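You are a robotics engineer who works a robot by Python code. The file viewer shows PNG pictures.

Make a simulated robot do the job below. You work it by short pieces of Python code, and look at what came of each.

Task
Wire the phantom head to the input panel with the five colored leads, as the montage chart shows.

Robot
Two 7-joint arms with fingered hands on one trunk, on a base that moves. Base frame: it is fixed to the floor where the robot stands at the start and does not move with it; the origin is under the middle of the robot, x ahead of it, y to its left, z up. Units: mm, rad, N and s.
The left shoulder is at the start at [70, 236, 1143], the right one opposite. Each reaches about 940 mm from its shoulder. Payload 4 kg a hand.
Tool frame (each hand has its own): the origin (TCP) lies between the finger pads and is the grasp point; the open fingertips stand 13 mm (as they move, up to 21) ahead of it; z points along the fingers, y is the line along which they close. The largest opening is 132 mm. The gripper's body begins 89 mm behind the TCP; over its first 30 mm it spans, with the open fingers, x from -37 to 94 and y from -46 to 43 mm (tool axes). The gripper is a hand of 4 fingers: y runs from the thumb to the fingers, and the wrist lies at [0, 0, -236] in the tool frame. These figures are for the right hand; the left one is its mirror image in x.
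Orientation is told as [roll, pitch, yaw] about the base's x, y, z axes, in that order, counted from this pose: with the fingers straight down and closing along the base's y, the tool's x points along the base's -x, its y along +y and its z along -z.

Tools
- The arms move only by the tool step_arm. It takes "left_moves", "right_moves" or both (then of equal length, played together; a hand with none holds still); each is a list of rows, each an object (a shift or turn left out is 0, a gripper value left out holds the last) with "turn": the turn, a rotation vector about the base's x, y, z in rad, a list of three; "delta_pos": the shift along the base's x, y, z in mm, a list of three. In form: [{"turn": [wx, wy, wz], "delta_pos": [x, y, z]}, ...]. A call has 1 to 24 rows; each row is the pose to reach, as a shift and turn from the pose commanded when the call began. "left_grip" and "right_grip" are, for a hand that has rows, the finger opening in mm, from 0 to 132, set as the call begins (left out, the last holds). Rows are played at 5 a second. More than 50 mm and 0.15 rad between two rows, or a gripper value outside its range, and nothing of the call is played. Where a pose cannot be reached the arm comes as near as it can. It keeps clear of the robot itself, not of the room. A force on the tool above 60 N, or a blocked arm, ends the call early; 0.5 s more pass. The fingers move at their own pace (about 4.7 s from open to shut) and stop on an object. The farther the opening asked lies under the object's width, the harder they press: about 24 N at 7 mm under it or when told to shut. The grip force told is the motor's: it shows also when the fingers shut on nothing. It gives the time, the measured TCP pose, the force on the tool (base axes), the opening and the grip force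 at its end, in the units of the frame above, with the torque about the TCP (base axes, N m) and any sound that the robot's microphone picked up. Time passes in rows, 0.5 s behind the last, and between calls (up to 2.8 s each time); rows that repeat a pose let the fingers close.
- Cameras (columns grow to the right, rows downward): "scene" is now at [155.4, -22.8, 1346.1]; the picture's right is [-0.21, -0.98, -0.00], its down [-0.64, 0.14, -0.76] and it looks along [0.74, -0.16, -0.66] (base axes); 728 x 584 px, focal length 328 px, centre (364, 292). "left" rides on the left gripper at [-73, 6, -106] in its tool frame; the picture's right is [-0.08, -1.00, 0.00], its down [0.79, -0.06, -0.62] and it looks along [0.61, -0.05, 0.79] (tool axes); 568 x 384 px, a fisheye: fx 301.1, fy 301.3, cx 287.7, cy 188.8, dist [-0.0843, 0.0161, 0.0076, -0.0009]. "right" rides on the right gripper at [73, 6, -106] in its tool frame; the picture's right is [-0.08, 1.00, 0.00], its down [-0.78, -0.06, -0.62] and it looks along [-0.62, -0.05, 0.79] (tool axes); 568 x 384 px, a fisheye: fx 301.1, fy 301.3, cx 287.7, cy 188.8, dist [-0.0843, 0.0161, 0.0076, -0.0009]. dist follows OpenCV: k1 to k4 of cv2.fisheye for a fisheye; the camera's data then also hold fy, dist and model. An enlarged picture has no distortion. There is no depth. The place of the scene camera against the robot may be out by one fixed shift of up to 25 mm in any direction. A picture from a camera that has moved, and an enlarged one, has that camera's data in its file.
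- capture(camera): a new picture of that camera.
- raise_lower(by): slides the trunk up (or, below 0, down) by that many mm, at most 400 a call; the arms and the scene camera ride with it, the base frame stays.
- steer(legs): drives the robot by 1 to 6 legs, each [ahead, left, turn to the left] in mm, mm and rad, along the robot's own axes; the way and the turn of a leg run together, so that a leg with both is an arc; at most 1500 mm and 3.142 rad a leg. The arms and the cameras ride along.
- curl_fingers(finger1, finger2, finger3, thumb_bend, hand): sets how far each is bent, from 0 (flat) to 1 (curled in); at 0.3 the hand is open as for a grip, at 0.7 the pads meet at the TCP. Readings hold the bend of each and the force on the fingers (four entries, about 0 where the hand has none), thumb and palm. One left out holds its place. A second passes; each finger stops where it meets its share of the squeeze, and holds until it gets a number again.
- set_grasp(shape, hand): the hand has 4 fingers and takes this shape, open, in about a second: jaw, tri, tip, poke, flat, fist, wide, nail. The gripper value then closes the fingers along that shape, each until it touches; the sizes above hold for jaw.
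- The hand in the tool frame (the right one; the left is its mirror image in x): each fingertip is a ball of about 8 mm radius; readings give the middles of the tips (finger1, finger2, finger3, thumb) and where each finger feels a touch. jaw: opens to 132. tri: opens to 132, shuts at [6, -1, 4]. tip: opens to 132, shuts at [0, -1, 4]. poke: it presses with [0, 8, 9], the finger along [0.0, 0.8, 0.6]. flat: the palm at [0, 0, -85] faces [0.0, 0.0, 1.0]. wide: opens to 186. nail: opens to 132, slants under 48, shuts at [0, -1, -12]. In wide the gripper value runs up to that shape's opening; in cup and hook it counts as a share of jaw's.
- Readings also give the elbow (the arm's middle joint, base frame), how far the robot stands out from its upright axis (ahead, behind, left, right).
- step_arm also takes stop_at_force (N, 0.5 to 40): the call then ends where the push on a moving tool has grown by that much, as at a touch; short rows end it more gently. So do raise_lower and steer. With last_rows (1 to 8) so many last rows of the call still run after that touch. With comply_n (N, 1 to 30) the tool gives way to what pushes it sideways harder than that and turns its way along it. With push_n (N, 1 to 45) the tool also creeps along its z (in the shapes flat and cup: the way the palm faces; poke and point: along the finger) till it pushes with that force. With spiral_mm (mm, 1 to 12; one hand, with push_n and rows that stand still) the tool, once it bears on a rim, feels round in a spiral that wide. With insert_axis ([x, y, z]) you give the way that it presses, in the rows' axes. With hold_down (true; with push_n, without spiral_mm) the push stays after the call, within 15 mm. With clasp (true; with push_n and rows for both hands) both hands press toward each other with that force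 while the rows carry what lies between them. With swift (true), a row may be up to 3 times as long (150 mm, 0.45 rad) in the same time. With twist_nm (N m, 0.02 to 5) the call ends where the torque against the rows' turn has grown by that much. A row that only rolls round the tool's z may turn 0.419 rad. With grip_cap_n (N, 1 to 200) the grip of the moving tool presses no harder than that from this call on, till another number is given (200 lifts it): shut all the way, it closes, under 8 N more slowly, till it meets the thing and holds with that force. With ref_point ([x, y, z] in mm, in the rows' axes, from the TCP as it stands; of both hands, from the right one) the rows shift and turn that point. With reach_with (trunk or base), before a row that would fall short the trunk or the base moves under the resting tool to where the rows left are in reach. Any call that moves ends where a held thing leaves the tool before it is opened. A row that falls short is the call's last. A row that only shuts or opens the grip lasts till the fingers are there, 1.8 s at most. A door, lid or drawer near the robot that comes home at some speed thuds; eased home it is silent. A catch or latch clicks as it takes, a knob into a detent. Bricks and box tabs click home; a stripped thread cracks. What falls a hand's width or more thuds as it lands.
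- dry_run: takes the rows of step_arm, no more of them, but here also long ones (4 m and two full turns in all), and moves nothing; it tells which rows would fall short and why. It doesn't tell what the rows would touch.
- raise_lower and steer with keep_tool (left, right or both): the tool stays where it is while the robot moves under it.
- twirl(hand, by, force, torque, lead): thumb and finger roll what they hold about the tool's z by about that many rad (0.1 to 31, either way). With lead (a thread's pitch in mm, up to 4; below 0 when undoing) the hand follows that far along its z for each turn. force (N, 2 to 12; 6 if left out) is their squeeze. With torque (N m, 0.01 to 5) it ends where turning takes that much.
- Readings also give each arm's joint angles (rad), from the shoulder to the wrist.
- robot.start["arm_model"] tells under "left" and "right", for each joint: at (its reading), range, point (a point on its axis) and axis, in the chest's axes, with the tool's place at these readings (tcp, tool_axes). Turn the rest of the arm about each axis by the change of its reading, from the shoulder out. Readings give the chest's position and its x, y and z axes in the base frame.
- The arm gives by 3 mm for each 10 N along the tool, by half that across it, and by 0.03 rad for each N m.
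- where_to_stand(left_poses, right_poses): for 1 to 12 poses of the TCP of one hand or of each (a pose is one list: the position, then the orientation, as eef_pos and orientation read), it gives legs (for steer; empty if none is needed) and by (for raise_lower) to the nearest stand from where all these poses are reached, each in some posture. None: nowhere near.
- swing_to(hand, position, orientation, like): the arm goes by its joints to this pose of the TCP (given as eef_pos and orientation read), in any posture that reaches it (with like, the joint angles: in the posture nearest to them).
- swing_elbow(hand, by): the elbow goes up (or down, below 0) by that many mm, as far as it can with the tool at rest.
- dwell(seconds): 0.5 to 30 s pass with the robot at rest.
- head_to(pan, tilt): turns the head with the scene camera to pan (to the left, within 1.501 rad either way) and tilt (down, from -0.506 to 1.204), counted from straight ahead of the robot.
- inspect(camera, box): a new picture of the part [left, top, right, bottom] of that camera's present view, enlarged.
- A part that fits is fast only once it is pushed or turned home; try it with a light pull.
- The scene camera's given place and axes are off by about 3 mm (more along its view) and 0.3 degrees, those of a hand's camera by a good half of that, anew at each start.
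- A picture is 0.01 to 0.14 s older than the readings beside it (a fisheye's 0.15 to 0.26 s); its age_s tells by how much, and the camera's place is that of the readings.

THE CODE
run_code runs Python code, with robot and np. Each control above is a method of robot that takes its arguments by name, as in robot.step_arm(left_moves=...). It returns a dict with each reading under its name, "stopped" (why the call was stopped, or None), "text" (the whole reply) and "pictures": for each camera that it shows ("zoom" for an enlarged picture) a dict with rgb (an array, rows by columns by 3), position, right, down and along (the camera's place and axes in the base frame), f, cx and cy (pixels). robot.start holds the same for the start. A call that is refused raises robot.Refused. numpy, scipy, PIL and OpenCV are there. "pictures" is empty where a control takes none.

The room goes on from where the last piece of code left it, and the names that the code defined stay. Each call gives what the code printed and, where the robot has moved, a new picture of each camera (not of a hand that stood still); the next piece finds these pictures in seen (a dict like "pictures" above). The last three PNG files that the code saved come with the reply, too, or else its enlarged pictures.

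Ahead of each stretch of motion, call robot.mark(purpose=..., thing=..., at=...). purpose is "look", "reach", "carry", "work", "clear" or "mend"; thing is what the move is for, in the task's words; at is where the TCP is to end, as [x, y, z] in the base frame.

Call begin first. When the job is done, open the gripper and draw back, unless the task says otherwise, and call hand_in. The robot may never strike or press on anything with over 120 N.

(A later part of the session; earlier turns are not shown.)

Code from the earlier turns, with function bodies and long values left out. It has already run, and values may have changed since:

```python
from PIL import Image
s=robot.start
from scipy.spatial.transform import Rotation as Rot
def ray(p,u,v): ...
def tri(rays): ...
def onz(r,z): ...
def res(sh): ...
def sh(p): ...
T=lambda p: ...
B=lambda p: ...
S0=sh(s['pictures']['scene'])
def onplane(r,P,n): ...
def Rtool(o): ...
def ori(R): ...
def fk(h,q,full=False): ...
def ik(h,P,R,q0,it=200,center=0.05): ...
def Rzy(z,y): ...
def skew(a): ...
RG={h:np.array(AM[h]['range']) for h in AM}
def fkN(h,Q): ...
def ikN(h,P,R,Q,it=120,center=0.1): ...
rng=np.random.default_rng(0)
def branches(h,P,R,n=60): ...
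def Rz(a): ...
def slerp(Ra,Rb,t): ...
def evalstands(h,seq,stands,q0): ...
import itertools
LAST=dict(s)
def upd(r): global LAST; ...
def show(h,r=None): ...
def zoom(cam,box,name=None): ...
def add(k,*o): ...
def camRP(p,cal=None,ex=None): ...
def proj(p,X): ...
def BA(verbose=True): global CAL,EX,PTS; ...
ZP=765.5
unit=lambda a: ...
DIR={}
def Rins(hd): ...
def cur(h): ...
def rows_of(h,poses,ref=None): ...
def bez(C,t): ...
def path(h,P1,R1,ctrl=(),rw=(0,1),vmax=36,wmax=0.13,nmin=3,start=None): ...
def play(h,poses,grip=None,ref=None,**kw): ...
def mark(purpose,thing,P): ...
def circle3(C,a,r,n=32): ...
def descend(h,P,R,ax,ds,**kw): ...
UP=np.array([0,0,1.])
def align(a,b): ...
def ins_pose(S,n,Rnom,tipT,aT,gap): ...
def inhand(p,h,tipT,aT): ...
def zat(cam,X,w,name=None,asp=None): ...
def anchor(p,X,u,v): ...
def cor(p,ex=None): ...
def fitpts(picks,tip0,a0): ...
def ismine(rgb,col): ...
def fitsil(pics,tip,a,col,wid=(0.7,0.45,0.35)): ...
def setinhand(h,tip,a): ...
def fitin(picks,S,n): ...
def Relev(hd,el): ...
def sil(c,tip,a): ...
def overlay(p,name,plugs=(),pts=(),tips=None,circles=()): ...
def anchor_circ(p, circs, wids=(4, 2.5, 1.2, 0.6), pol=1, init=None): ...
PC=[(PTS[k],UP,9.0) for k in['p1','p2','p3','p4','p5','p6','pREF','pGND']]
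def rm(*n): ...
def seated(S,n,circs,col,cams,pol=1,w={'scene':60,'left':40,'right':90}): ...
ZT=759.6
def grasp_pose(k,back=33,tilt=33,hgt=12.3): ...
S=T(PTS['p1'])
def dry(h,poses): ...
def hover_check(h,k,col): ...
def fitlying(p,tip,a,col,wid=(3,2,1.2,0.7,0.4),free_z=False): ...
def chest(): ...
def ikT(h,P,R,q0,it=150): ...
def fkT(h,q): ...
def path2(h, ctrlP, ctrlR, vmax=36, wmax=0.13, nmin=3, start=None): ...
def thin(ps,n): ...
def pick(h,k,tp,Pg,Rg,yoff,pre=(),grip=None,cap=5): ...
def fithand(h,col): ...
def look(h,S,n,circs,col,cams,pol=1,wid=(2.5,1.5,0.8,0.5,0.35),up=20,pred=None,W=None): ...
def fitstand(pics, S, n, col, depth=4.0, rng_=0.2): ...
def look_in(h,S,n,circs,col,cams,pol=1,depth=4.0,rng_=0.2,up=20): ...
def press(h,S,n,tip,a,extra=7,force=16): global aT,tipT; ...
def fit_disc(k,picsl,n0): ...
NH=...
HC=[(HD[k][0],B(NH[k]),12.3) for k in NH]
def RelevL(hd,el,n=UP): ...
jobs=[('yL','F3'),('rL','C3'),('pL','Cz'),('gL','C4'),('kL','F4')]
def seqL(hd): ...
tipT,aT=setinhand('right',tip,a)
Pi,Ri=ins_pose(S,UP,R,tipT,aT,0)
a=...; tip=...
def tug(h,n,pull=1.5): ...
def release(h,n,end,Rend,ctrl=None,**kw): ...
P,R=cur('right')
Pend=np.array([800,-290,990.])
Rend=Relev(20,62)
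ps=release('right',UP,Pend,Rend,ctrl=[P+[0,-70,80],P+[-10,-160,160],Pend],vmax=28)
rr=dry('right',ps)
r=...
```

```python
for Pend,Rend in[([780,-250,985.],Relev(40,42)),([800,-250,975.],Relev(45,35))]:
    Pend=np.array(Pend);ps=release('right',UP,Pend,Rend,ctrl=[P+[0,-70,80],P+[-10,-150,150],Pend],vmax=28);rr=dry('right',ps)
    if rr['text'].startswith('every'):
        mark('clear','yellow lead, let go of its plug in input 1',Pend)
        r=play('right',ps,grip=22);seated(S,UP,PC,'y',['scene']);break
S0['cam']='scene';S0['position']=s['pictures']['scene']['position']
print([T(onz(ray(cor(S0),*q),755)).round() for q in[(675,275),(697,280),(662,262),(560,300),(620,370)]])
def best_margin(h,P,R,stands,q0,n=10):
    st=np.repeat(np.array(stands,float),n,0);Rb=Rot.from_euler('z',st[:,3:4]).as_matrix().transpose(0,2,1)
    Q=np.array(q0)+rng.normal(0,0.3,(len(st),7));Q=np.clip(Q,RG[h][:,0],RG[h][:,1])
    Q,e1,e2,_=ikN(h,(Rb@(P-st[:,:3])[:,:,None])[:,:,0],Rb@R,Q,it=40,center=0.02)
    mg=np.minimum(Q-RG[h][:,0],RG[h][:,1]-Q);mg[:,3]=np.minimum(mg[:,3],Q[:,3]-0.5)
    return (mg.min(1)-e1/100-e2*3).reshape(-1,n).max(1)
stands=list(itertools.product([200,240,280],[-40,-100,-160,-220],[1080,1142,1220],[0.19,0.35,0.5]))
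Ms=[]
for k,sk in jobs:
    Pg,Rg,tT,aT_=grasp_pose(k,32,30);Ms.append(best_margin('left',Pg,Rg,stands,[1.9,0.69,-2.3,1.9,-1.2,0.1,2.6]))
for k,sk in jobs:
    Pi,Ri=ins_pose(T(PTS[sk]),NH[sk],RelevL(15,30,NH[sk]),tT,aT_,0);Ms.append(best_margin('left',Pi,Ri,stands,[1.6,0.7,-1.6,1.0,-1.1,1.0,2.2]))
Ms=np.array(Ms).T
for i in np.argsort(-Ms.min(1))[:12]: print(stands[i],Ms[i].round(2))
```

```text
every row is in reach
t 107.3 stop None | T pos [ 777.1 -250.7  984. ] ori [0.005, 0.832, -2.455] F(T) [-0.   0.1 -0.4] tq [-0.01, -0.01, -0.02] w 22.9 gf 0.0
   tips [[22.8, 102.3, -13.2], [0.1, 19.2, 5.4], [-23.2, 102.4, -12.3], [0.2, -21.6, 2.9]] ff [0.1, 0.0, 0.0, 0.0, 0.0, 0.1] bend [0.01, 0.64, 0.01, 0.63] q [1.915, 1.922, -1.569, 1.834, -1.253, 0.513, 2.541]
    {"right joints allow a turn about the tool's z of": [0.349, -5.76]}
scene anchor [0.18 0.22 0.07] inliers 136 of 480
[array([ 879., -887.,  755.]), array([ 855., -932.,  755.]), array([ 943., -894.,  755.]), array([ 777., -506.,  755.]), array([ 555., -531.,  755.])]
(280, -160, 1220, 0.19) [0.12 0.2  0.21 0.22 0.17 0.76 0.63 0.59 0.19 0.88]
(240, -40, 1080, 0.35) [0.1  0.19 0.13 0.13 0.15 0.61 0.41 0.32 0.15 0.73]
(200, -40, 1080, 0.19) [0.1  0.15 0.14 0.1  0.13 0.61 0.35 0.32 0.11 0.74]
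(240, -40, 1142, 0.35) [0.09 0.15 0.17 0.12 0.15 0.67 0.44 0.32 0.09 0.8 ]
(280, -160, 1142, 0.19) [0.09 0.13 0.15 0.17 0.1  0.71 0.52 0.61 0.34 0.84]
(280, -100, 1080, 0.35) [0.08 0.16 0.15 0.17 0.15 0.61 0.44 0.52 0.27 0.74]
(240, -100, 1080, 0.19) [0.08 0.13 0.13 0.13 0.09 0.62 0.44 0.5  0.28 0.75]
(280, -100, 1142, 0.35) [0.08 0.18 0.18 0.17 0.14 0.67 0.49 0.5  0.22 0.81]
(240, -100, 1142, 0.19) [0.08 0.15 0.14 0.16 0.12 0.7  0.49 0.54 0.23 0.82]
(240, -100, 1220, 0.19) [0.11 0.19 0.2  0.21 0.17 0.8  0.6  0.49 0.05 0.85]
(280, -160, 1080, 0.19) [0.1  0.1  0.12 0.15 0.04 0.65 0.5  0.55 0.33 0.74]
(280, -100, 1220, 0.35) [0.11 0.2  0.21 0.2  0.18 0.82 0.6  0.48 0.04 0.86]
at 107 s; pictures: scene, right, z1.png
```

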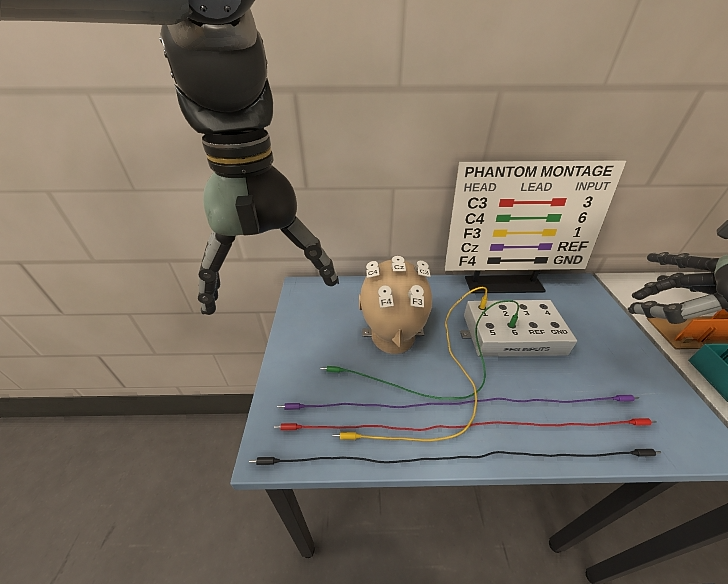

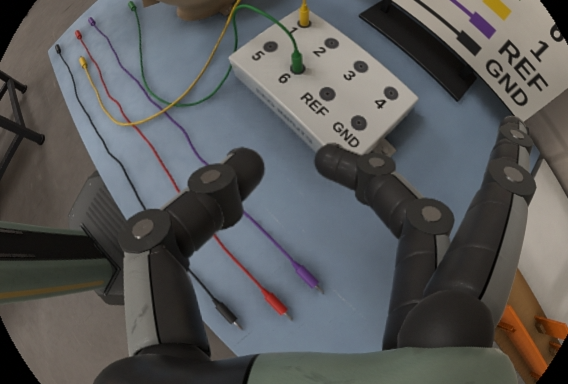

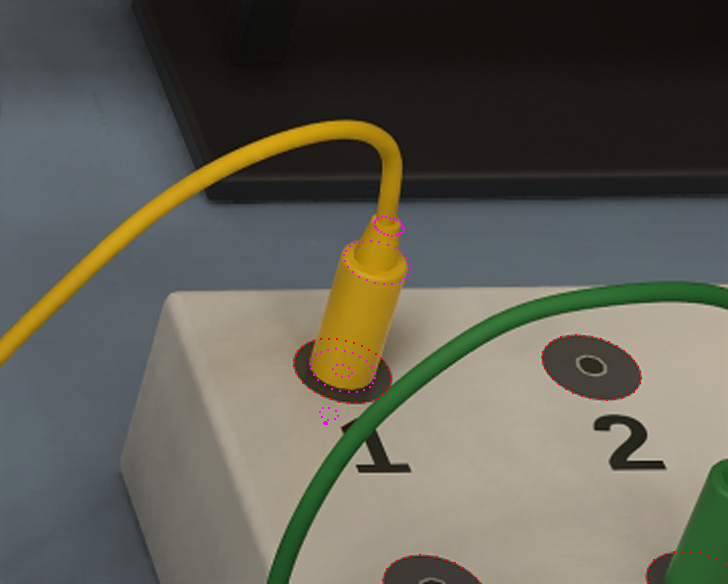

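```python
def refit(ks,w=130,name='z1.png',wid=(4,3,2,1.2,0.7,0.4)):
    C=np.mean([T(PTS[k])-DIR[k]*25 for k in ks],0);p=zat('scene',C,w)
    for k in ks:
        q=zat('scene',T(PTS[k])-DIR[k]*25,60)
        tip,a=fitlying(q,PTS[k],B(DIR[k]),k[0],wid=wid);tip[2]=ZP;PTS[k]=tip;DIR[k]=T(a);print(k,T(tip).round(1),DIR[k])
    overlay(p,name,[(PTS[k],B(DIR[k])) for k in ks]);return p
PTS['gL']=PTS['gL']+B([4,2,0])
refit(['gL','pL','rL','yL','kL'],140)
bx,by,bh=LAST['robot x, y, heading'];d=Rz(-bh)@(B([263,-135,0])-np.array([bx,by,0]));print(d)
mark('reach','yellow lead, head end',grasp_pose('yL',32,30)[0])
r=upd(robot.steer(legs=[[round(d[0]),round(d[1]),0]]));print(r['stopped'],T(r['chest position']))
r=upd(robot.set_grasp(shape='tip',hand='left'));show('left')
p=refit(['gL','pL','rL','yL','kL'],150,'z2.png')
h1=zat('scene',T(PTS['Cz'])+[-35,0,-5],70);overlay(h1,'z3.png',circles=HC)
```

```text
lying fit: n 79 moved [5.07 0.88 0.  ] dir [0.105 0.994 0.   ]
gL [815.9 283.4 765.5] [0.105 0.994 0.   ]
lying fit: n 79 moved [-0.16 -0.2   0.  ] dir [-0.011  1.     0.   ]
pL [728.8 357.2 765.5] [-0.011  1.     0.   ]
lying fit: n 78 moved [-0.02 -0.31 -0.  ] dir [0.002 1.    0.   ]
rL [688.9 357.3 765.5] [0.002 1.    0.   ]
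lying fit: n 79 moved [ 5.11 -3.09  0.  ] dir [0.038 0.999 0.   ]
yL [671.5 250.  765.5] [0.038 0.999 0.   ]
lying fit: n 71 moved [ 0.15 -0.19 -0.  ] dir [-0.007  1.     0.   ]
kL [630.1 386.9 765.5] [-0.007  1.     0.   ]
[ -51.456 -311.069    0.   ]
None [ 267.31  -138.732 1141.2  ]
t 110.6 stop None | T pos [ 732.1   -9.  1073.1] ori [0.001, 0.003, -0.005] F(T) [ 0.5 -0.2 -0.5] tq [-0.01, -0.01, 0.0] w 132.0 gf 0.0
   tips [[-22.6, 102.5, -12.2], [-0.7, 74.2, 5.2], [22.9, 101.9, -12.3], [0.3, -76.3, 3.2]] ff [0.0, 0.0, 0.0, 0.1, 0.1, 0.0] bend [0.01, 0.3, 0.01, 0.25] q [2.323, 0.255, -1.833, 1.662, -1.461, 0.717, -1.792]
lying fit: n 78 moved [-0.46 -0.09  0.  ] dir [0.109 0.994 0.   ]
gL [815.4 283.3 765.5] [0.109 0.994 0.   ]
lying fit: n 78 moved [-0.45 -0.2   0.  ] dir [-0.009  1.     0.   ]
pL [728.4 357.1 765.5] [-0.009  1.     0.   ]
lying fit: n 77 moved [-0.48 -0.23 -0.  ] dir [0.002 1.    0.   ]
rL [688.5 357.1 765.5] [0.002 1.    0.   ]
lying fit: n 79 moved [-0.61 -0.14 -0.  ] dir [0.035 0.999 0.   ]
yL [670.9 249.8 765.5] [0.035 0.999 0.   ]
lying fit: n 70 moved [-0.51 -0.33 -0.01] dir [-0.007  1.     0.   ]
kL [629.6 386.5 765.5] [-0.007  1.     0.   ]
at 111 s; pictures: scene, right, left, z1.png, z2.png, z3.png
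```

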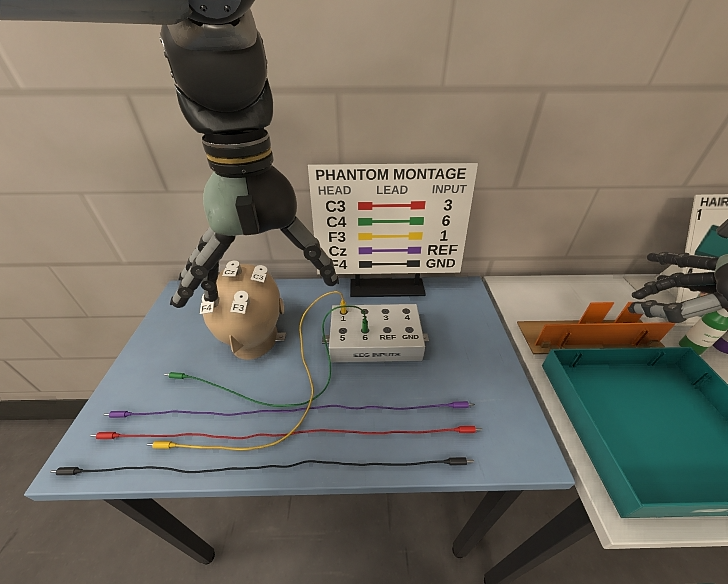

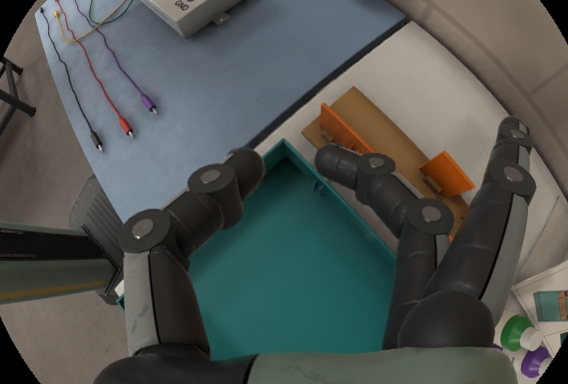

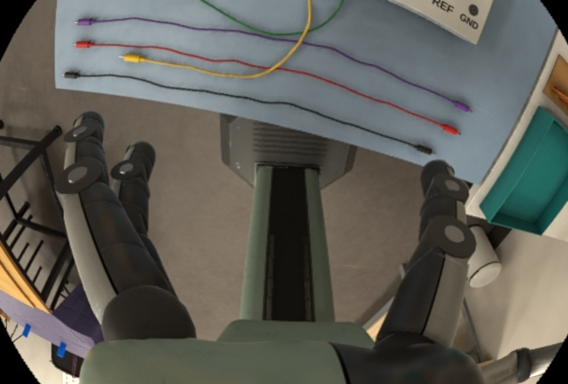

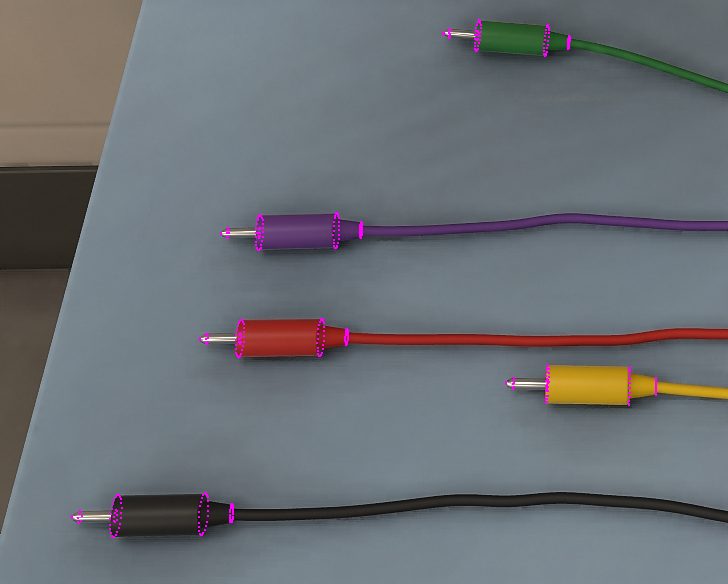

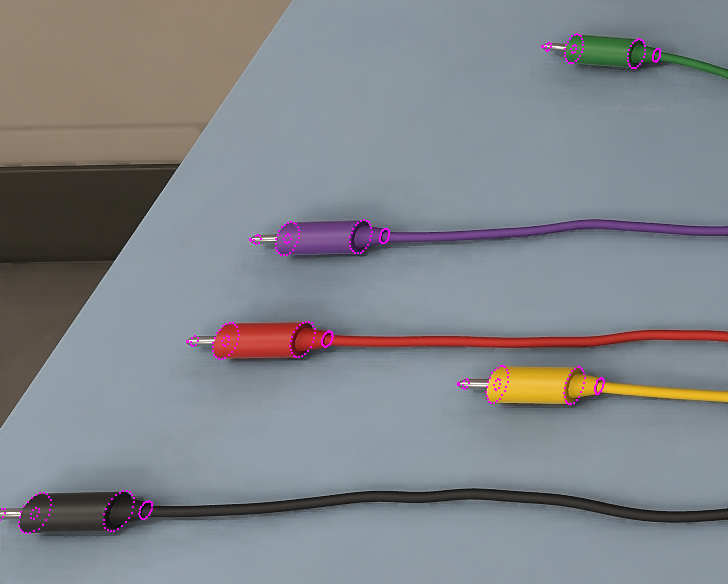

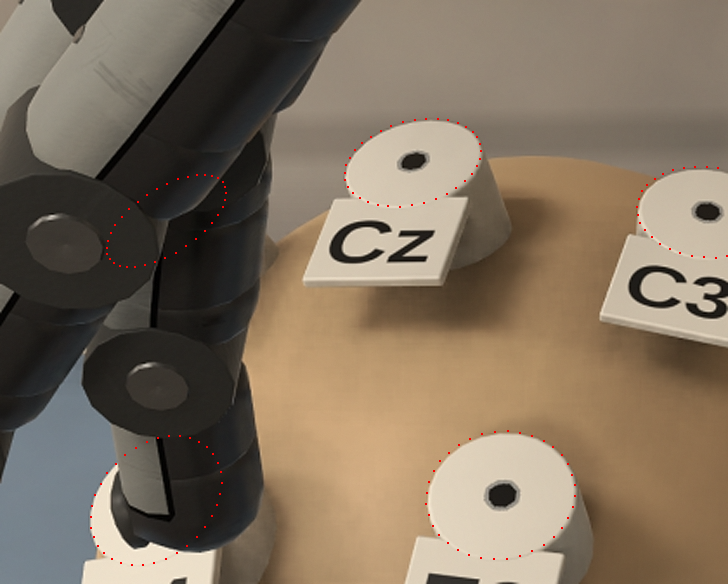

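```python
HOLD='left'
Pg,Rg,tipT,aT=grasp_pose('yL',32,30);Pp=Pg+UP*30;P,R=cur('left')
yaw=np.arctan2(Rg[1,1],Rg[0,1])-np.arctan2(R[1,1],R[0,1])+2*np.pi;print(np.degrees(yaw))
Rv=Rz(yaw)@R;tilt=Rot.from_matrix(Rg@Rv.T).as_rotvec()
n=24;w=np.minimum(1,np.minimum(np.arange(1,n+1),np.arange(n,0,-1))/3.0);tt=np.cumsum(w)/w.sum()
sm=lambda t,a,b:(lambda x:x*x*(3-2*x))(np.clip((t-a)/(b-a),0,1))
ps=[]
for t in tt:
    fy=np.interp(t,[0,0.72,0.8,0.9,1],[0,0.9,0.97,1,1])
    ps.append((bez([P,[700,150,1070],Pp+[5,10,200],Pp],t),Rot.from_rotvec(tilt*sm(t,0.45,1)).as_matrix()@Rz(yaw*fy)@R))
print(max(Rot.from_matrix(b[1]@a[1].T).magnitude() for a,b in zip(ps[:-1],ps[1:])),max(np.linalg.norm(b[0]-a[0]) for a,b in zip(ps[:-1],ps[1:])))
dry('left',ps[:-1]+[(Pg-UP*3,Rg)])
print([(p_+R_@[0,103,-11]).round().tolist() for p_,R_ in ps[12::2]])
```

```text
257.152592989469
0.2621212629265846 24.8261573757592
left hand would fall short: row 14, 15, 16, 17, 18, 19, 20, 21, 22, 23, 24 (row 14: joint 3, 7 at its end (1 is at the shoulder); short by 5.0 mm and 1.85 rad; another posture of the arm reaches the last pose; with reach_with the robot looks for a place from which the rows are in reach)
[[700.0, 74.0, 1008.0], [743.0, 108.0, 973.0], [772.0, 158.0, 940.0], [778.0, 194.0, 907.0], [776.0, 208.0, 866.0], [774.0, 207.0, 824.0]]
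at 111 s; pictures: scene
```

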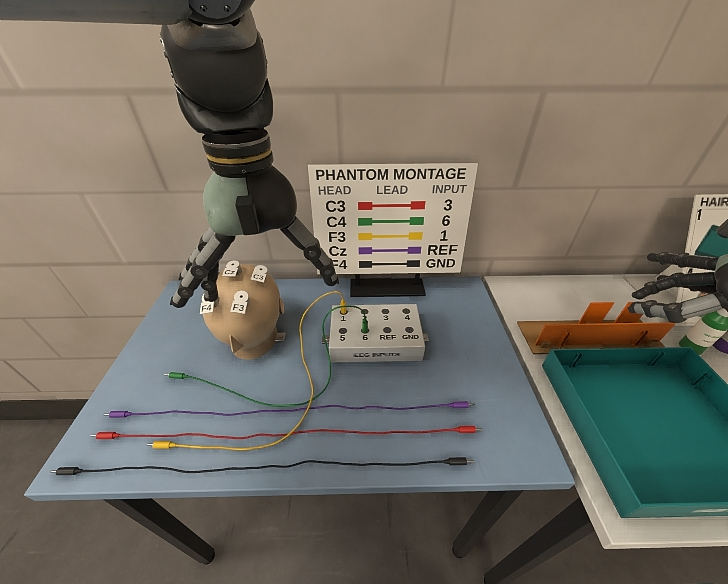

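```python
def rows_of(h,poses,ref=None):
    P0,Rc=ref or cur(h);out=[];prev=np.zeros(3)
    for P,R in poses:
        rv=Rot.from_matrix(R@Rc.T).as_rotvec();m=np.linalg.norm(rv)
        if m>1e-6:
            alt=rv*(1-2*np.pi/m)
            if np.linalg.norm(alt-prev)<np.linalg.norm(rv-prev): rv=alt
        prev=rv;out.append({'delta_pos':B(np.array(P)-P0).round(3).tolist(),'turn':B(rv).round(5).tolist()})
    return out
rw_=rows_of('left',ps);print(np.linalg.norm(np.diff([x['turn'] for x in rw_],axis=0),axis=1).round(2))
dry('left',ps[:-1]+[(Pg-UP*3,Rg)])
```

```text
[0.17 0.26 0.26 0.26 0.26 0.25 0.26 0.26 0.26 0.26 0.26 0.26 0.26 0.27 0.29 0.29 0.26 0.23 0.18 0.15 0.08 0.02 0.  ]
every row is in reach
at 111 s; pictures: scene
```

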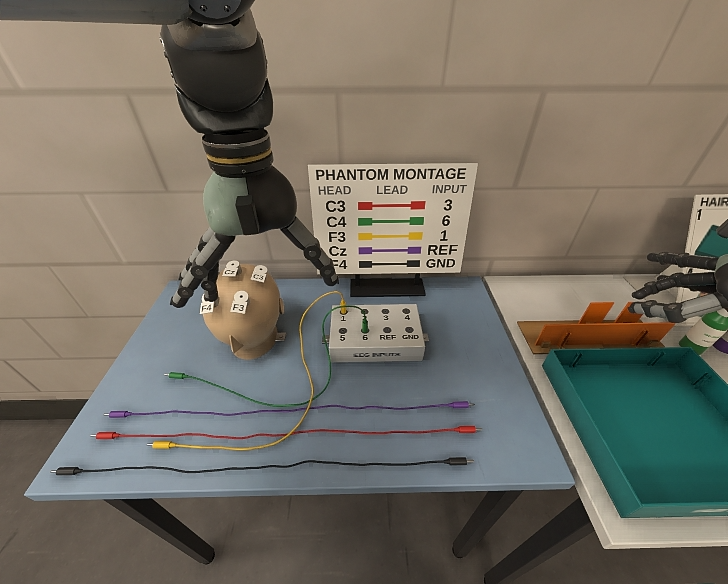

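```python
mark('reach','yellow lead, head end',Pg)
r=play('left',ps,grip=17,swift=True);print(Pp-cur('left')[0])
tp,aa=hover_check('left','yL','y')
y2=zat('scene',Pg+UP*10,70);overlay(y2,'z2.png',[(PTS['yL'],B(DIR['yL']))],tips='left')
```

```text
t 116.5 stop None | T pos [669.8 218.8 806. ] ori [-0.004, 0.518, -1.799] F(T) [-0.3 -0.4  0.9] tq [-0.03, -0.03, 0.04] w 17.2 gf 0.1
   tips [[-22.5, 99.8, -9.3], [-0.1, 15.8, 4.9], [23.1, 100.0, -10.3], [-0.1, -18.1, 3.0]] ff [0.0, 0.1, 0.0, 0.0, 0.1, 0.0] bend [0.03, 0.65, 0.03, 0.65] q [2.047, 0.312, -2.416, 2.063, -1.283, 0.007, 2.918]
    {"left joints allow a turn about the tool's z of": [5.934, 0.0]}
[ 1.711 -3.044 -0.636]
lying fit: n 74 moved [2.03 3.73 2.28] dir [0.033 0.999 0.   ]
at 117 s; pictures: scene, left, z1.png, z2.png
```

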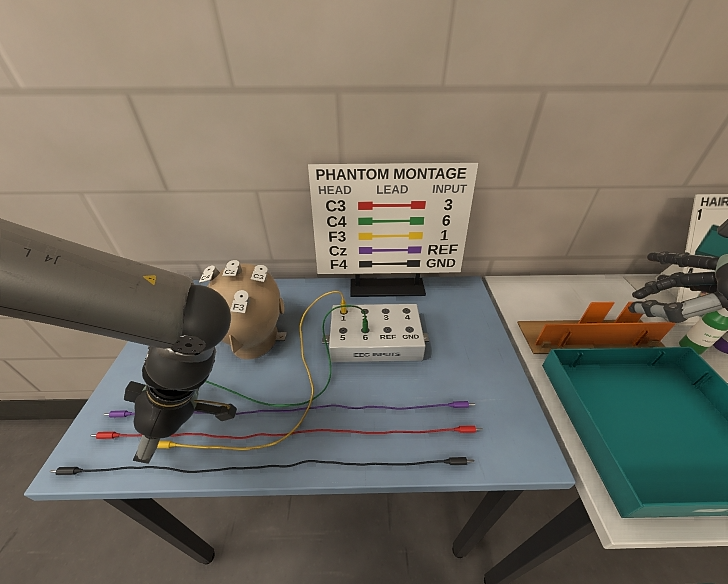

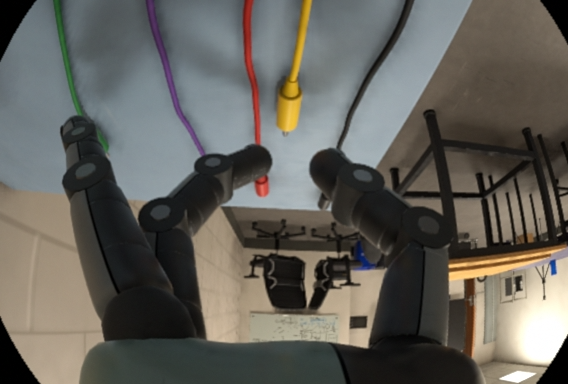

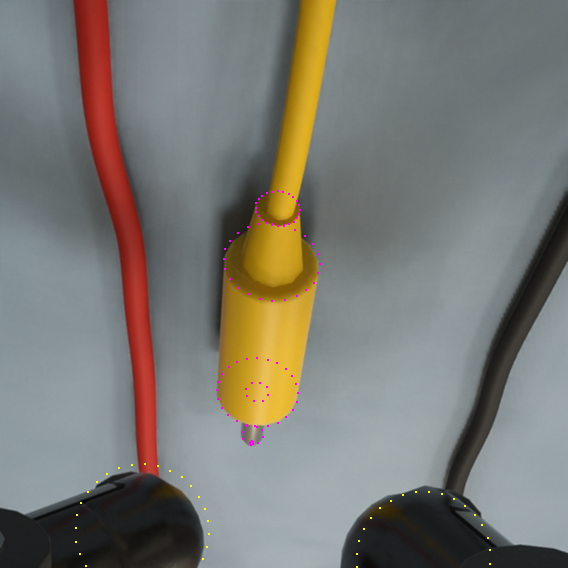

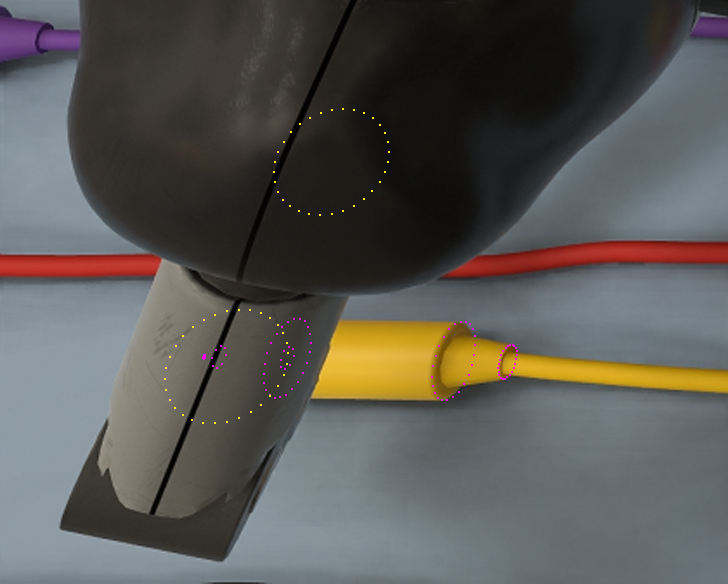

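```python
def land(h,k,tp,Pg,Rg,yoff,pre=(25,),grip=None):
    d=tp-T(PTS[k]);y=Rg[:,1];a=DIR[k]
    Pq=Pg+y*(d@y+yoff)+a*(d@a)*0.8+UP*d[2]*0.6
    r=descend(h,Pq,Rg,UP,list(pre)+[20,15,10,6,3.5,2,1,0,-1,-2,-3,-4,-5,-6],stop_at_force=3.0,grip=grip)
    print('err',(Pq-cur(h)[0]).round(1));return Pq
def close(h,Pq,cap=5,shift=0):
    P,R=cur(h);y=R[:,1];e=y*(((Pq-P)@y)*0.7+shift)
    return play(h,[(P+e-UP*0.5,R)]*7,grip=0,grip_cap_n=cap)
Pq=land('left','yL',tp,Pg,Rg,-3.6)
b1=zoom('left',[235,100,355,220],'z1.png')
```

```text
t 119.6 stop stopped in row 13 (left hand): the force on the tool changed by as much as was asked; the commanded pose now lies on the row's line, as far along as the tool got | T pos [670.2 217.3 775.5] ori [0.004, 0.528, -1.803] F(T) [ 0.9 -1.6  3. ] tq [0.0, 0.1, 0.04] w 16.4 gf 0.0
   tips [[-22.5, 99.8, -9.3], [-0.1, 15.8, 4.9], [23.1, 100.0, -10.3], [-0.3, -18.3, 3.8]] ff [0.0, 0.0, 0.0, 0.0, 2.7, 0.0] bend [0.03, 0.65, 0.03, 0.65] q [1.969, 0.286, -2.435, 2.026, -1.265, -0.061, 2.934]
    {'left_touch': [None, None, None, [-5.5, -20.2, 14.9]], "left joints allow a turn about the tool's z of": [5.934, 0.0], 'stopped in row 13 (left hand)': "the force on the tool changed by as much as was asked; the commanded pose now lies on the row's line, as far along as the tool got"}
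err [-0.3  1.6  1.2]
at 120 s; pictures: scene, left, z1.png
```

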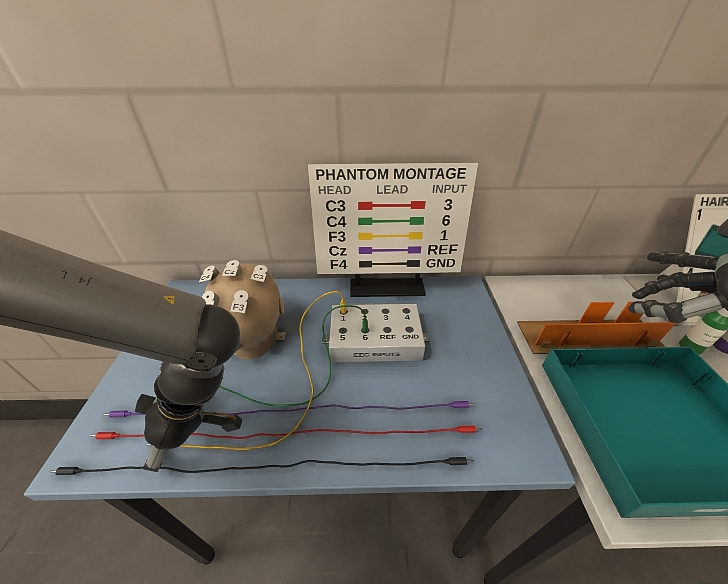

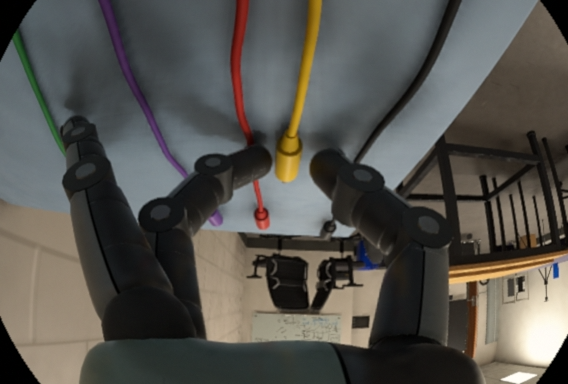

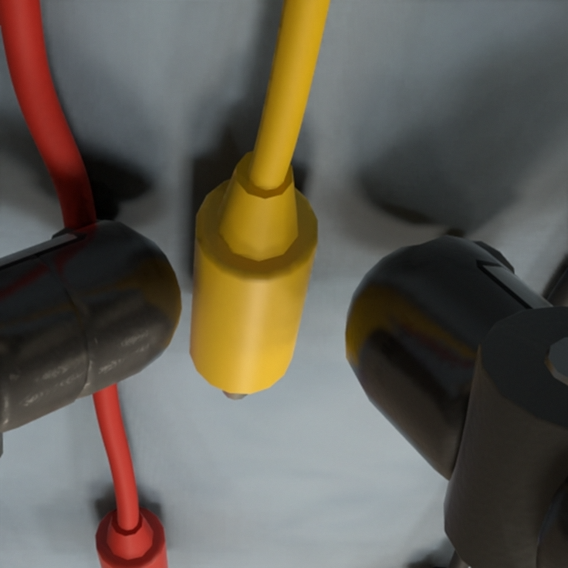

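```python
def neck(h,col):
    p=zoom(h,[243,115,333,205]);M=ismine(p['rgb'].reshape(-1,3),col).reshape(568,568)
    w=M[280:360,150:420].sum(1);print('neck px',w.min());return p,w.min()
r=close('left',Pq,shift=0.8)
b1,nk=neck('left','y');Image.fromarray(b1['rgb']).save('z2.png')
P,R=cur('left');tipT=R.T@(tp-P);tipT[1]=0;aT=R.T@aa
if nk>62:
    mark('carry','yellow lead, head end to F3',T(PTS['F3'])+NH['F3']*32)
    r=play('left',[(P+UP*d,R) for d in(2,6,12,20,30,40)])
    tipT,aT=fithand('left','y');neck('left','y')
```

```text
t 122.1 stop None | T pos [670.5 217.4 775.7] ori [0.007, 0.53, -1.805] F(T) [ 0.4 -0.9  3.3] tq [-0.02, -0.09, 0.0] w 4.6 gf 4.8
   tips [[-23.3, 90.9, -1.9], [-0.9, 9.4, 4.5], [22.9, 86.3, -0.2], [-0.2, -11.4, 4.2]] ff [1.0, 4.4, 0.1, 0.0, 4.9, 0.1] bend [0.14, 0.69, 0.19, 0.68] q [1.969, 0.288, -2.435, 2.028, -1.265, -0.065, 2.937]
    {'left_mean force': [-0.06, 0.3, 2.33], 'left_touch': [[-27.1, 90.3, 3.2], [-1.3, 5.5, 7.1], None, [-2.5, -6.8, 8.3]], 'right_mean force': [0.27, -0.03, -0.25], "left joints allow a turn about the tool's z of": [5.934, 0.0]}
neck px 53
at 122 s; pictures: scene, left, z2.png
```

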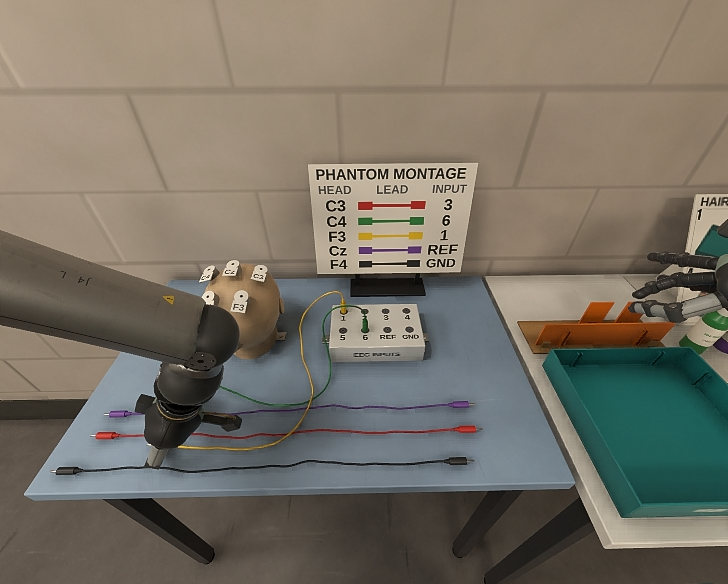

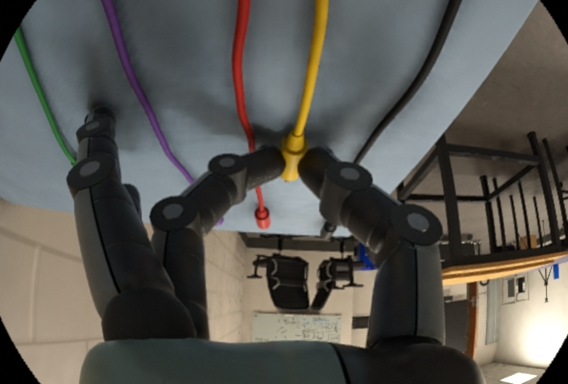

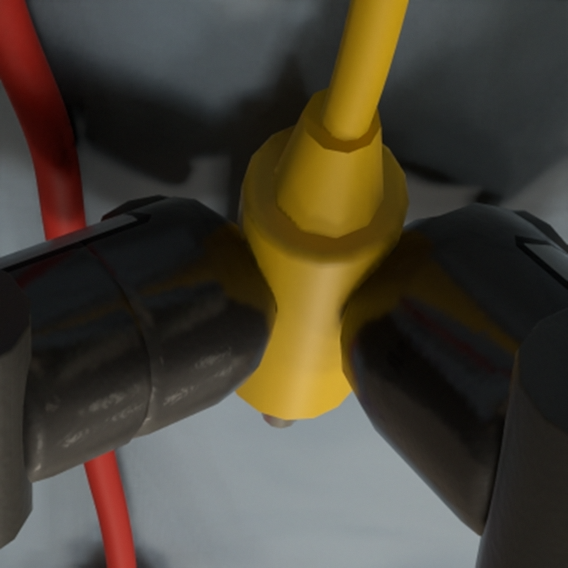

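```python
mark('carry','yellow lead, head end to F3',T(PTS['F3'])+NH['F3']*32)
r=play('left',[(P+UP*d,R) for d in(0,1,3,6,12,20,30,40)],grip_cap_n=3.5)
b1,nk=neck('left','y');Image.fromarray(b1['rgb']).save('z2.png')
tipT,aT=fithand('left','y')
```

```text
t 123.7 stop stopped in row 7 (left hand): the held thing left the tool; the commanded pose is now the measured one | T pos [669.9 218.4 795.2] ori [0.005, 0.53, -1.806] F(T) [-0.5  0.1  0.2] tq [-0.03, 0.03, -0.01] w 0.0 gf 2.9
   tips [[-23.0, 100.8, -10.9], [0.1, 6.9, 5.2], [22.3, 100.7, -10.1], [-0.3, -8.8, 4.2]] ff [0.0, 0.0, 0.0, 0.0, 0.0, 0.0] bend [0.02, 0.7, 0.02, 0.7] q [2.014, 0.307, -2.416, 2.056, -1.288, -0.031, 2.925]
    {"left joints allow a turn about the tool's z of": [5.934, 0.0], 'stopped in row 7 (left hand)': 'the held thing left the tool; the commanded pose is now the measured one'}
neck px 0
edges [7] med 0.032 dr [ 0.003  0.    -0.038] moved [ 0.16 -0.01 -0.07] [ 0.031 -0.001 -0.001]
(array([27.185,  0.157, 25.202]), array([0.862, 0.02 , 0.506]))
at 124 s; pictures: scene, left, z2.png, z1.png
```

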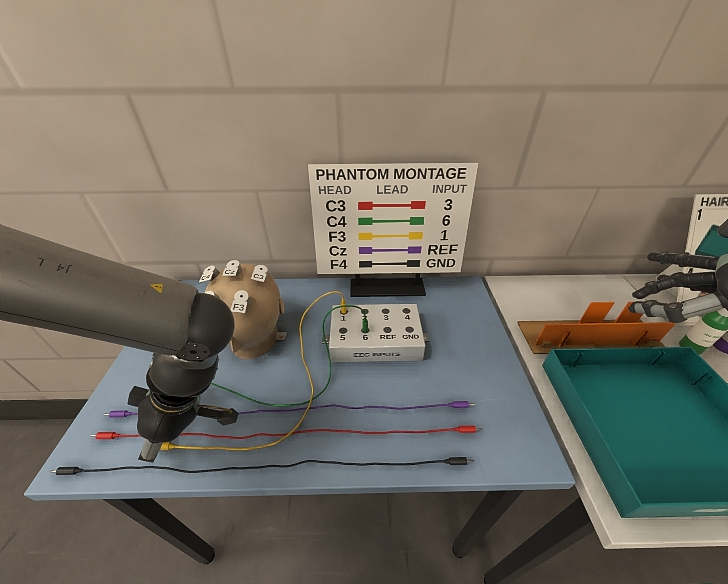

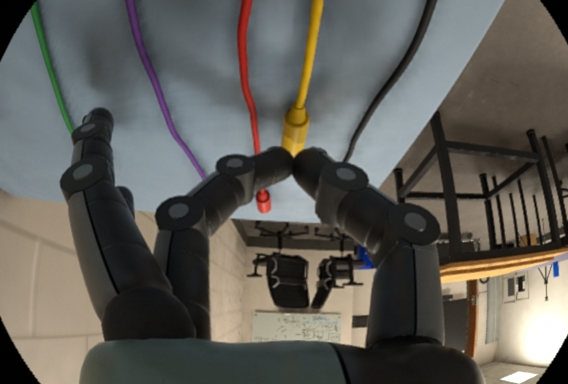

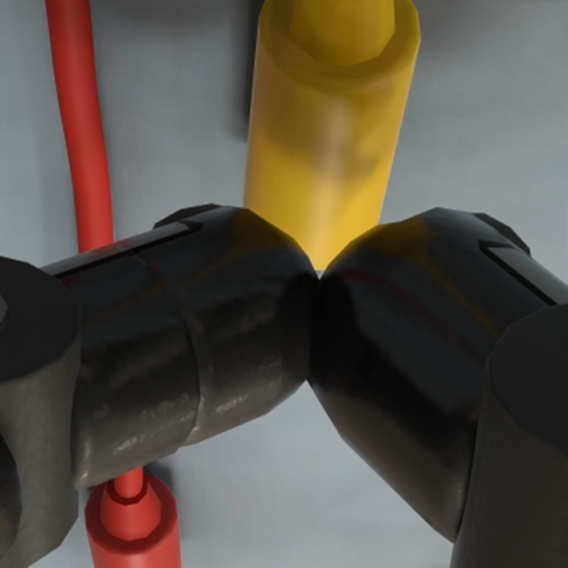

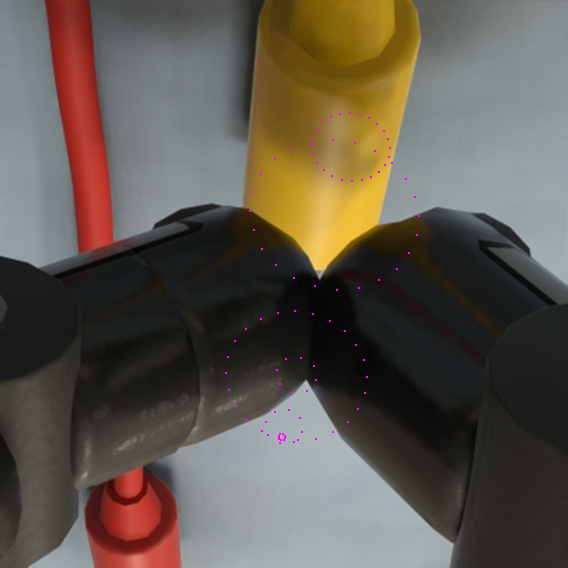

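```python
P,R=cur('left')
mark('mend','yellow lead, head end',T(PTS['yL'])-DIR['yL']*32-UP*8)
r=upd(robot.set_grasp(shape='nail',hand='left'));show('left')
tp,aa=hover_check('left','yL','y')
def nail_pose(k,tp=None,back=32,yc=0.0):
    a=DIR[k];y=np.cross([0,0,1],a);y=y*np.sign(y[0]);R=Rzy([0,0,-1],y)
    C=(T(PTS[k]) if tp is None else tp)-a*back;C[2]=ZT+9.7
    return C-R@np.array([0,yc,-12.0]),R
Pg,Rg=nail_pose('yL',tp);Pp=Pg.copy();Pp[2]=792
ps=path('left',Pp,Rg,nmin=20);rr=dry('left',ps+[(Pg,Rg)])
if rr['text'].startswith('every'):
    r=play('left',ps,grip=18);print(Pp-cur('left')[0])
    tp,aa=hover_check('left','yL','y')
    y2=zat('scene',Pg+UP*30,70,'z2.png')
```

```text
t 124.5 stop None | T pos [669.9 218.4 794.7] ori [0.003, 0.53, -1.806] F(T) [-0.  -0.4  0.7] tq [0.0, -0.02, -0.03] w 132.0 gf 0.0
   tips [[-23.5, 102.1, -12.1], [-0.4, 71.7, 5.9], [22.6, 99.9, -9.7], [0.0, -70.2, 5.4]] ff [0.1, 0.1, 0.0, 0.0, 0.0, 0.2] bend [0.01, 0.31, 0.03, 0.32] q [2.014, 0.305, -2.416, 2.054, -1.288, -0.031, 2.925]
lying fit: n 73 moved [-0.26  1.41  1.18] dir [0.036 0.999 0.   ]
every row is in reach
t 128.9 stop None | T pos [669.9 220.3 792.8] ori [0.001, 0.002, -1.8] F(T) [-0.6 -0.1 -0.4] tq [0.0, -0.03, -0.03] w 18.6 gf 0.1
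   tips [[-23.1, 103.1, -12.0], [0.1, 15.4, -11.5], [22.2, 103.2, -13.4], [0.8, -19.2, -12.0]] ff [0.0, 0.1, 0.1, 0.0, 0.0, 0.0] bend [0.0, 0.71, 0.01, 0.54] q [1.958, 0.867, -2.21, 2.021, -1.164, 0.079, 2.436]
    {"left joints allow a turn about the tool's z of": [5.411, -0.524]}
[-0.404 -1.017 -0.8  ]
lying fit: n 79 moved [-0.9   3.09  0.25] dir [0.037 0.999 0.   ]
at 129 s; pictures: scene, left, z1.png, z2.png
```

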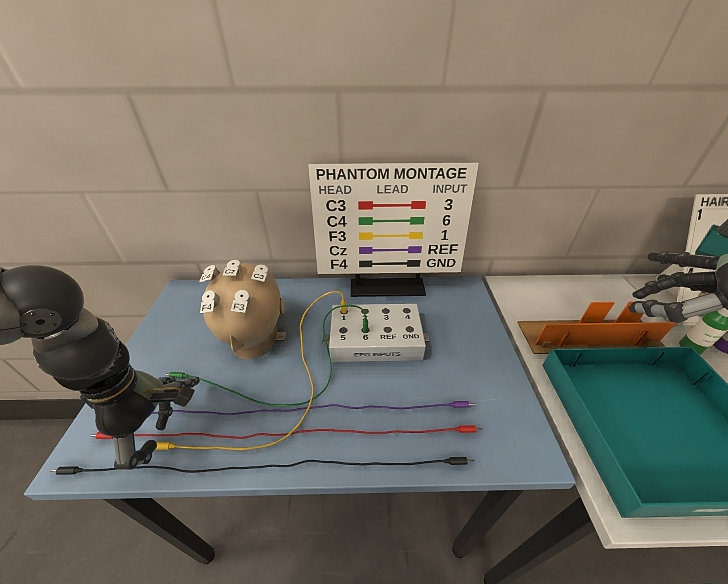

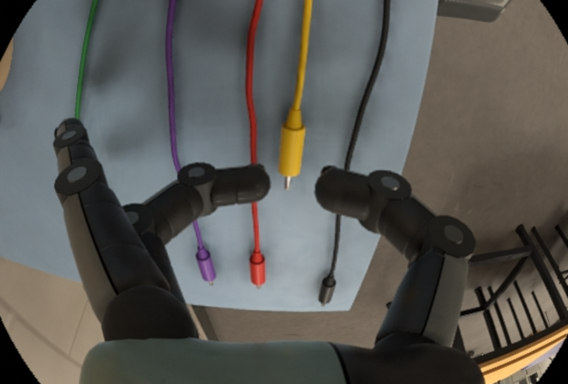

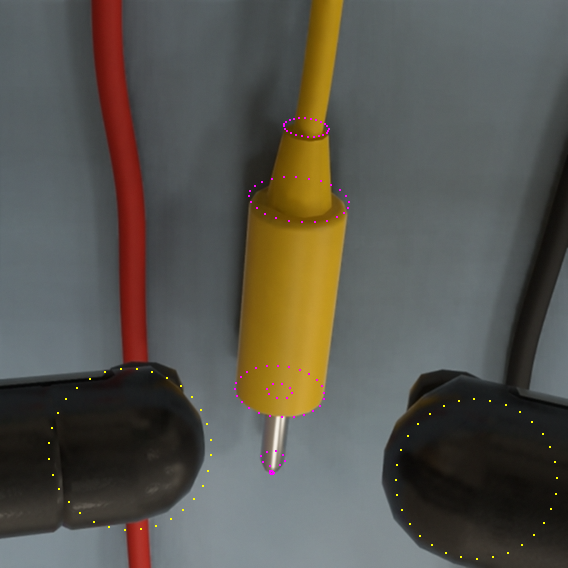

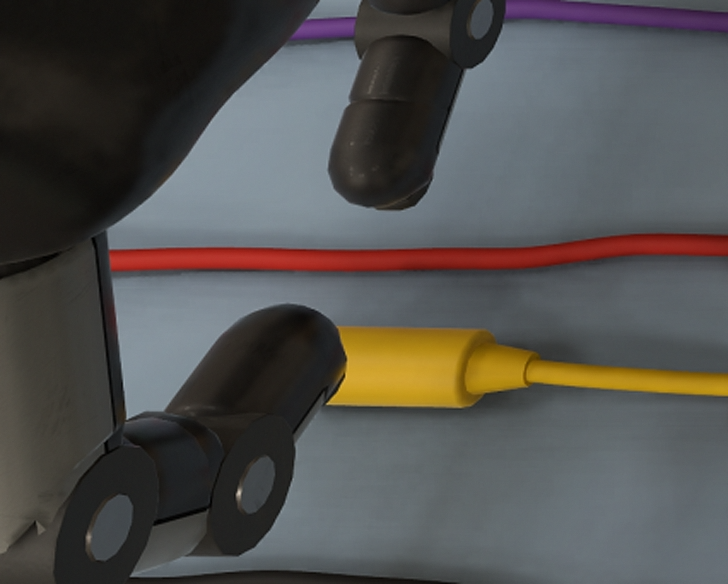

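```python
Pg,Rg=nail_pose('yL',tp-DIR['yL']*0.5,back=33,yc=-0.95);P,R=cur('left');y=Rg[:,1]
ds=[30,25,20,15,10,6.5,5,4,3,2,1,0,-1,-2,-3,-4];sy=[0,0,0,0,0,-1,-2.5,-3.5]+[-3.5]*8
r=play('left',[(Pg+UP*d+y*k,Rg) for d,k in zip(ds,sy)],grip=14.5,stop_at_force=3);Pq=Pg-y*3.5;print(Pq-cur('left')[0])
b1=zoom('left',[233,125,353,245],'z1.png');y2=zat('scene',Pg+UP*15,70,'z2.png')
```

```text
t 132.6 stop stopped in row 16 (left hand): the force on the tool changed by as much as was asked; the commanded pose now lies on the row's line, as far along as the tool got | T pos [666.2 220.3 757.2] ori [-0.003, -0.007, -1.802] F(T) [-1.4  0.4  0.2] tq [-0.02, -0.03, -0.01] w 15.3 gf 0.1
   tips [[-22.6, 100.8, -10.5], [0.5, 14.3, -10.7], [22.8, 102.6, -11.1], [-0.1, -17.4, -12.5]] ff [0.1, 0.0, 0.1, 0.1, 0.0, 0.0] bend [0.01, 0.71, 0.01, 0.55] q [1.831, 0.883, -2.164, 1.988, -1.143, 0.0, 2.402]
    {"left joints allow a turn about the tool's z of": [5.411, -0.524], 'stopped in row 16 (left hand)': "the force on the tool changed by as much as was asked; the commanded pose now lies on the row's line, as far along as the tool got"}
[ 0.126 -0.726  0.1  ]
at 133 s; pictures: scene, left, z1.png, z2.png
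```

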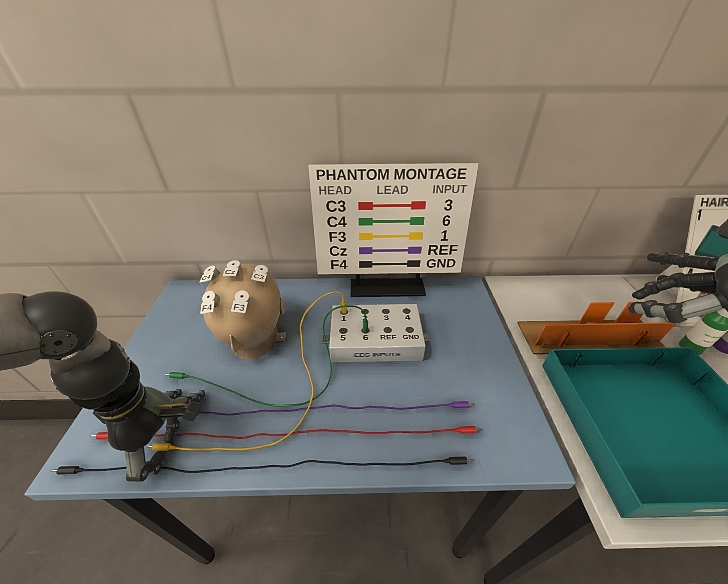

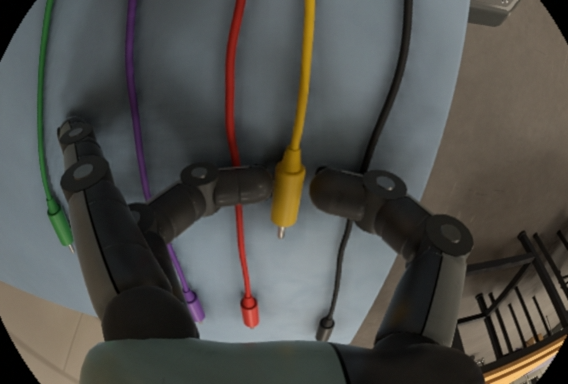

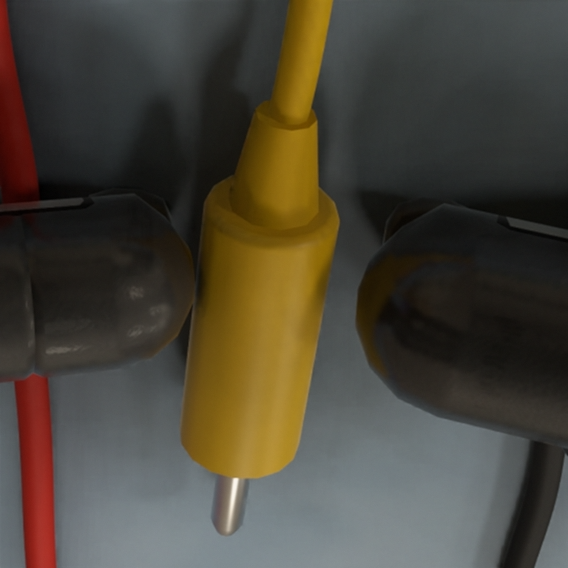

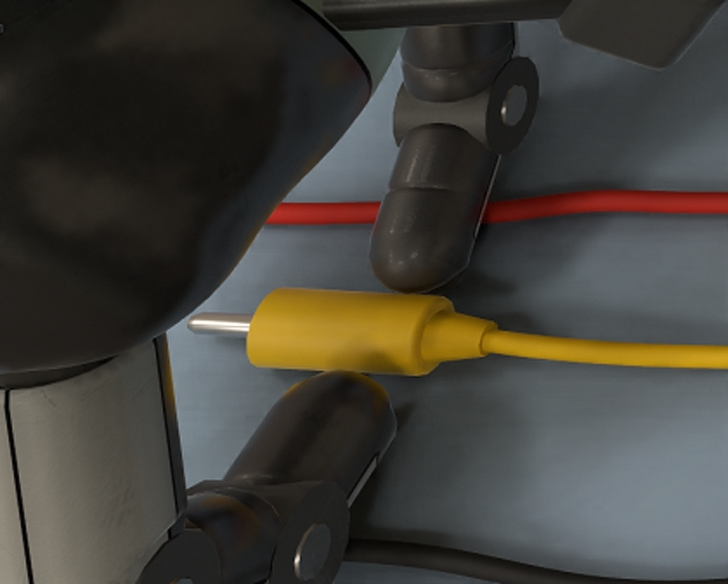

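```python
P,R=cur('left')
r=play('left',[(P+DIR['yL']*1.0,R)]*7,grip=0,grip_cap_n=5,push_n=3)
b1=zoom('left',[233,125,353,245],'z1.png');y2=zat('scene',Pg+UP*15,70,'z2.png')
```

```text
t 134.2 stop None | T pos [667.5 220.  759.2] ori [0.014, -0.006, -1.801] F(T) [ 2.6 -0.8  4.9] tq [-0.1, -0.41, 0.01] w 7.6 gf 5.3
   tips [[-23.3, 96.1, -6.1], [-0.1, 10.8, -11.3], [22.9, 96.1, -7.6], [-0.7, -13.0, -12.9]] ff [2.1, 3.6, 2.0, 0.0, 3.8, 0.0] bend [0.07, 0.73, 0.07, 0.89] q [1.834, 0.892, -2.162, 1.997, -1.138, -0.01, 2.4]
    {'left_mean force': [1.77, -0.83, 3.54], 'left_touch': [[-22.9, 95.4, -0.5], [0.1, 5.4, -8.8], [23.2, 96.2, -0.2], [-0.1, -5.9, -10.1]], 'right_mean force': [0.02, 0.18, 0.25], "left joints allow a turn about the tool's z of": [5.411, -0.524]}
at 134 s; pictures: scene, left, z1.png, z2.png
```

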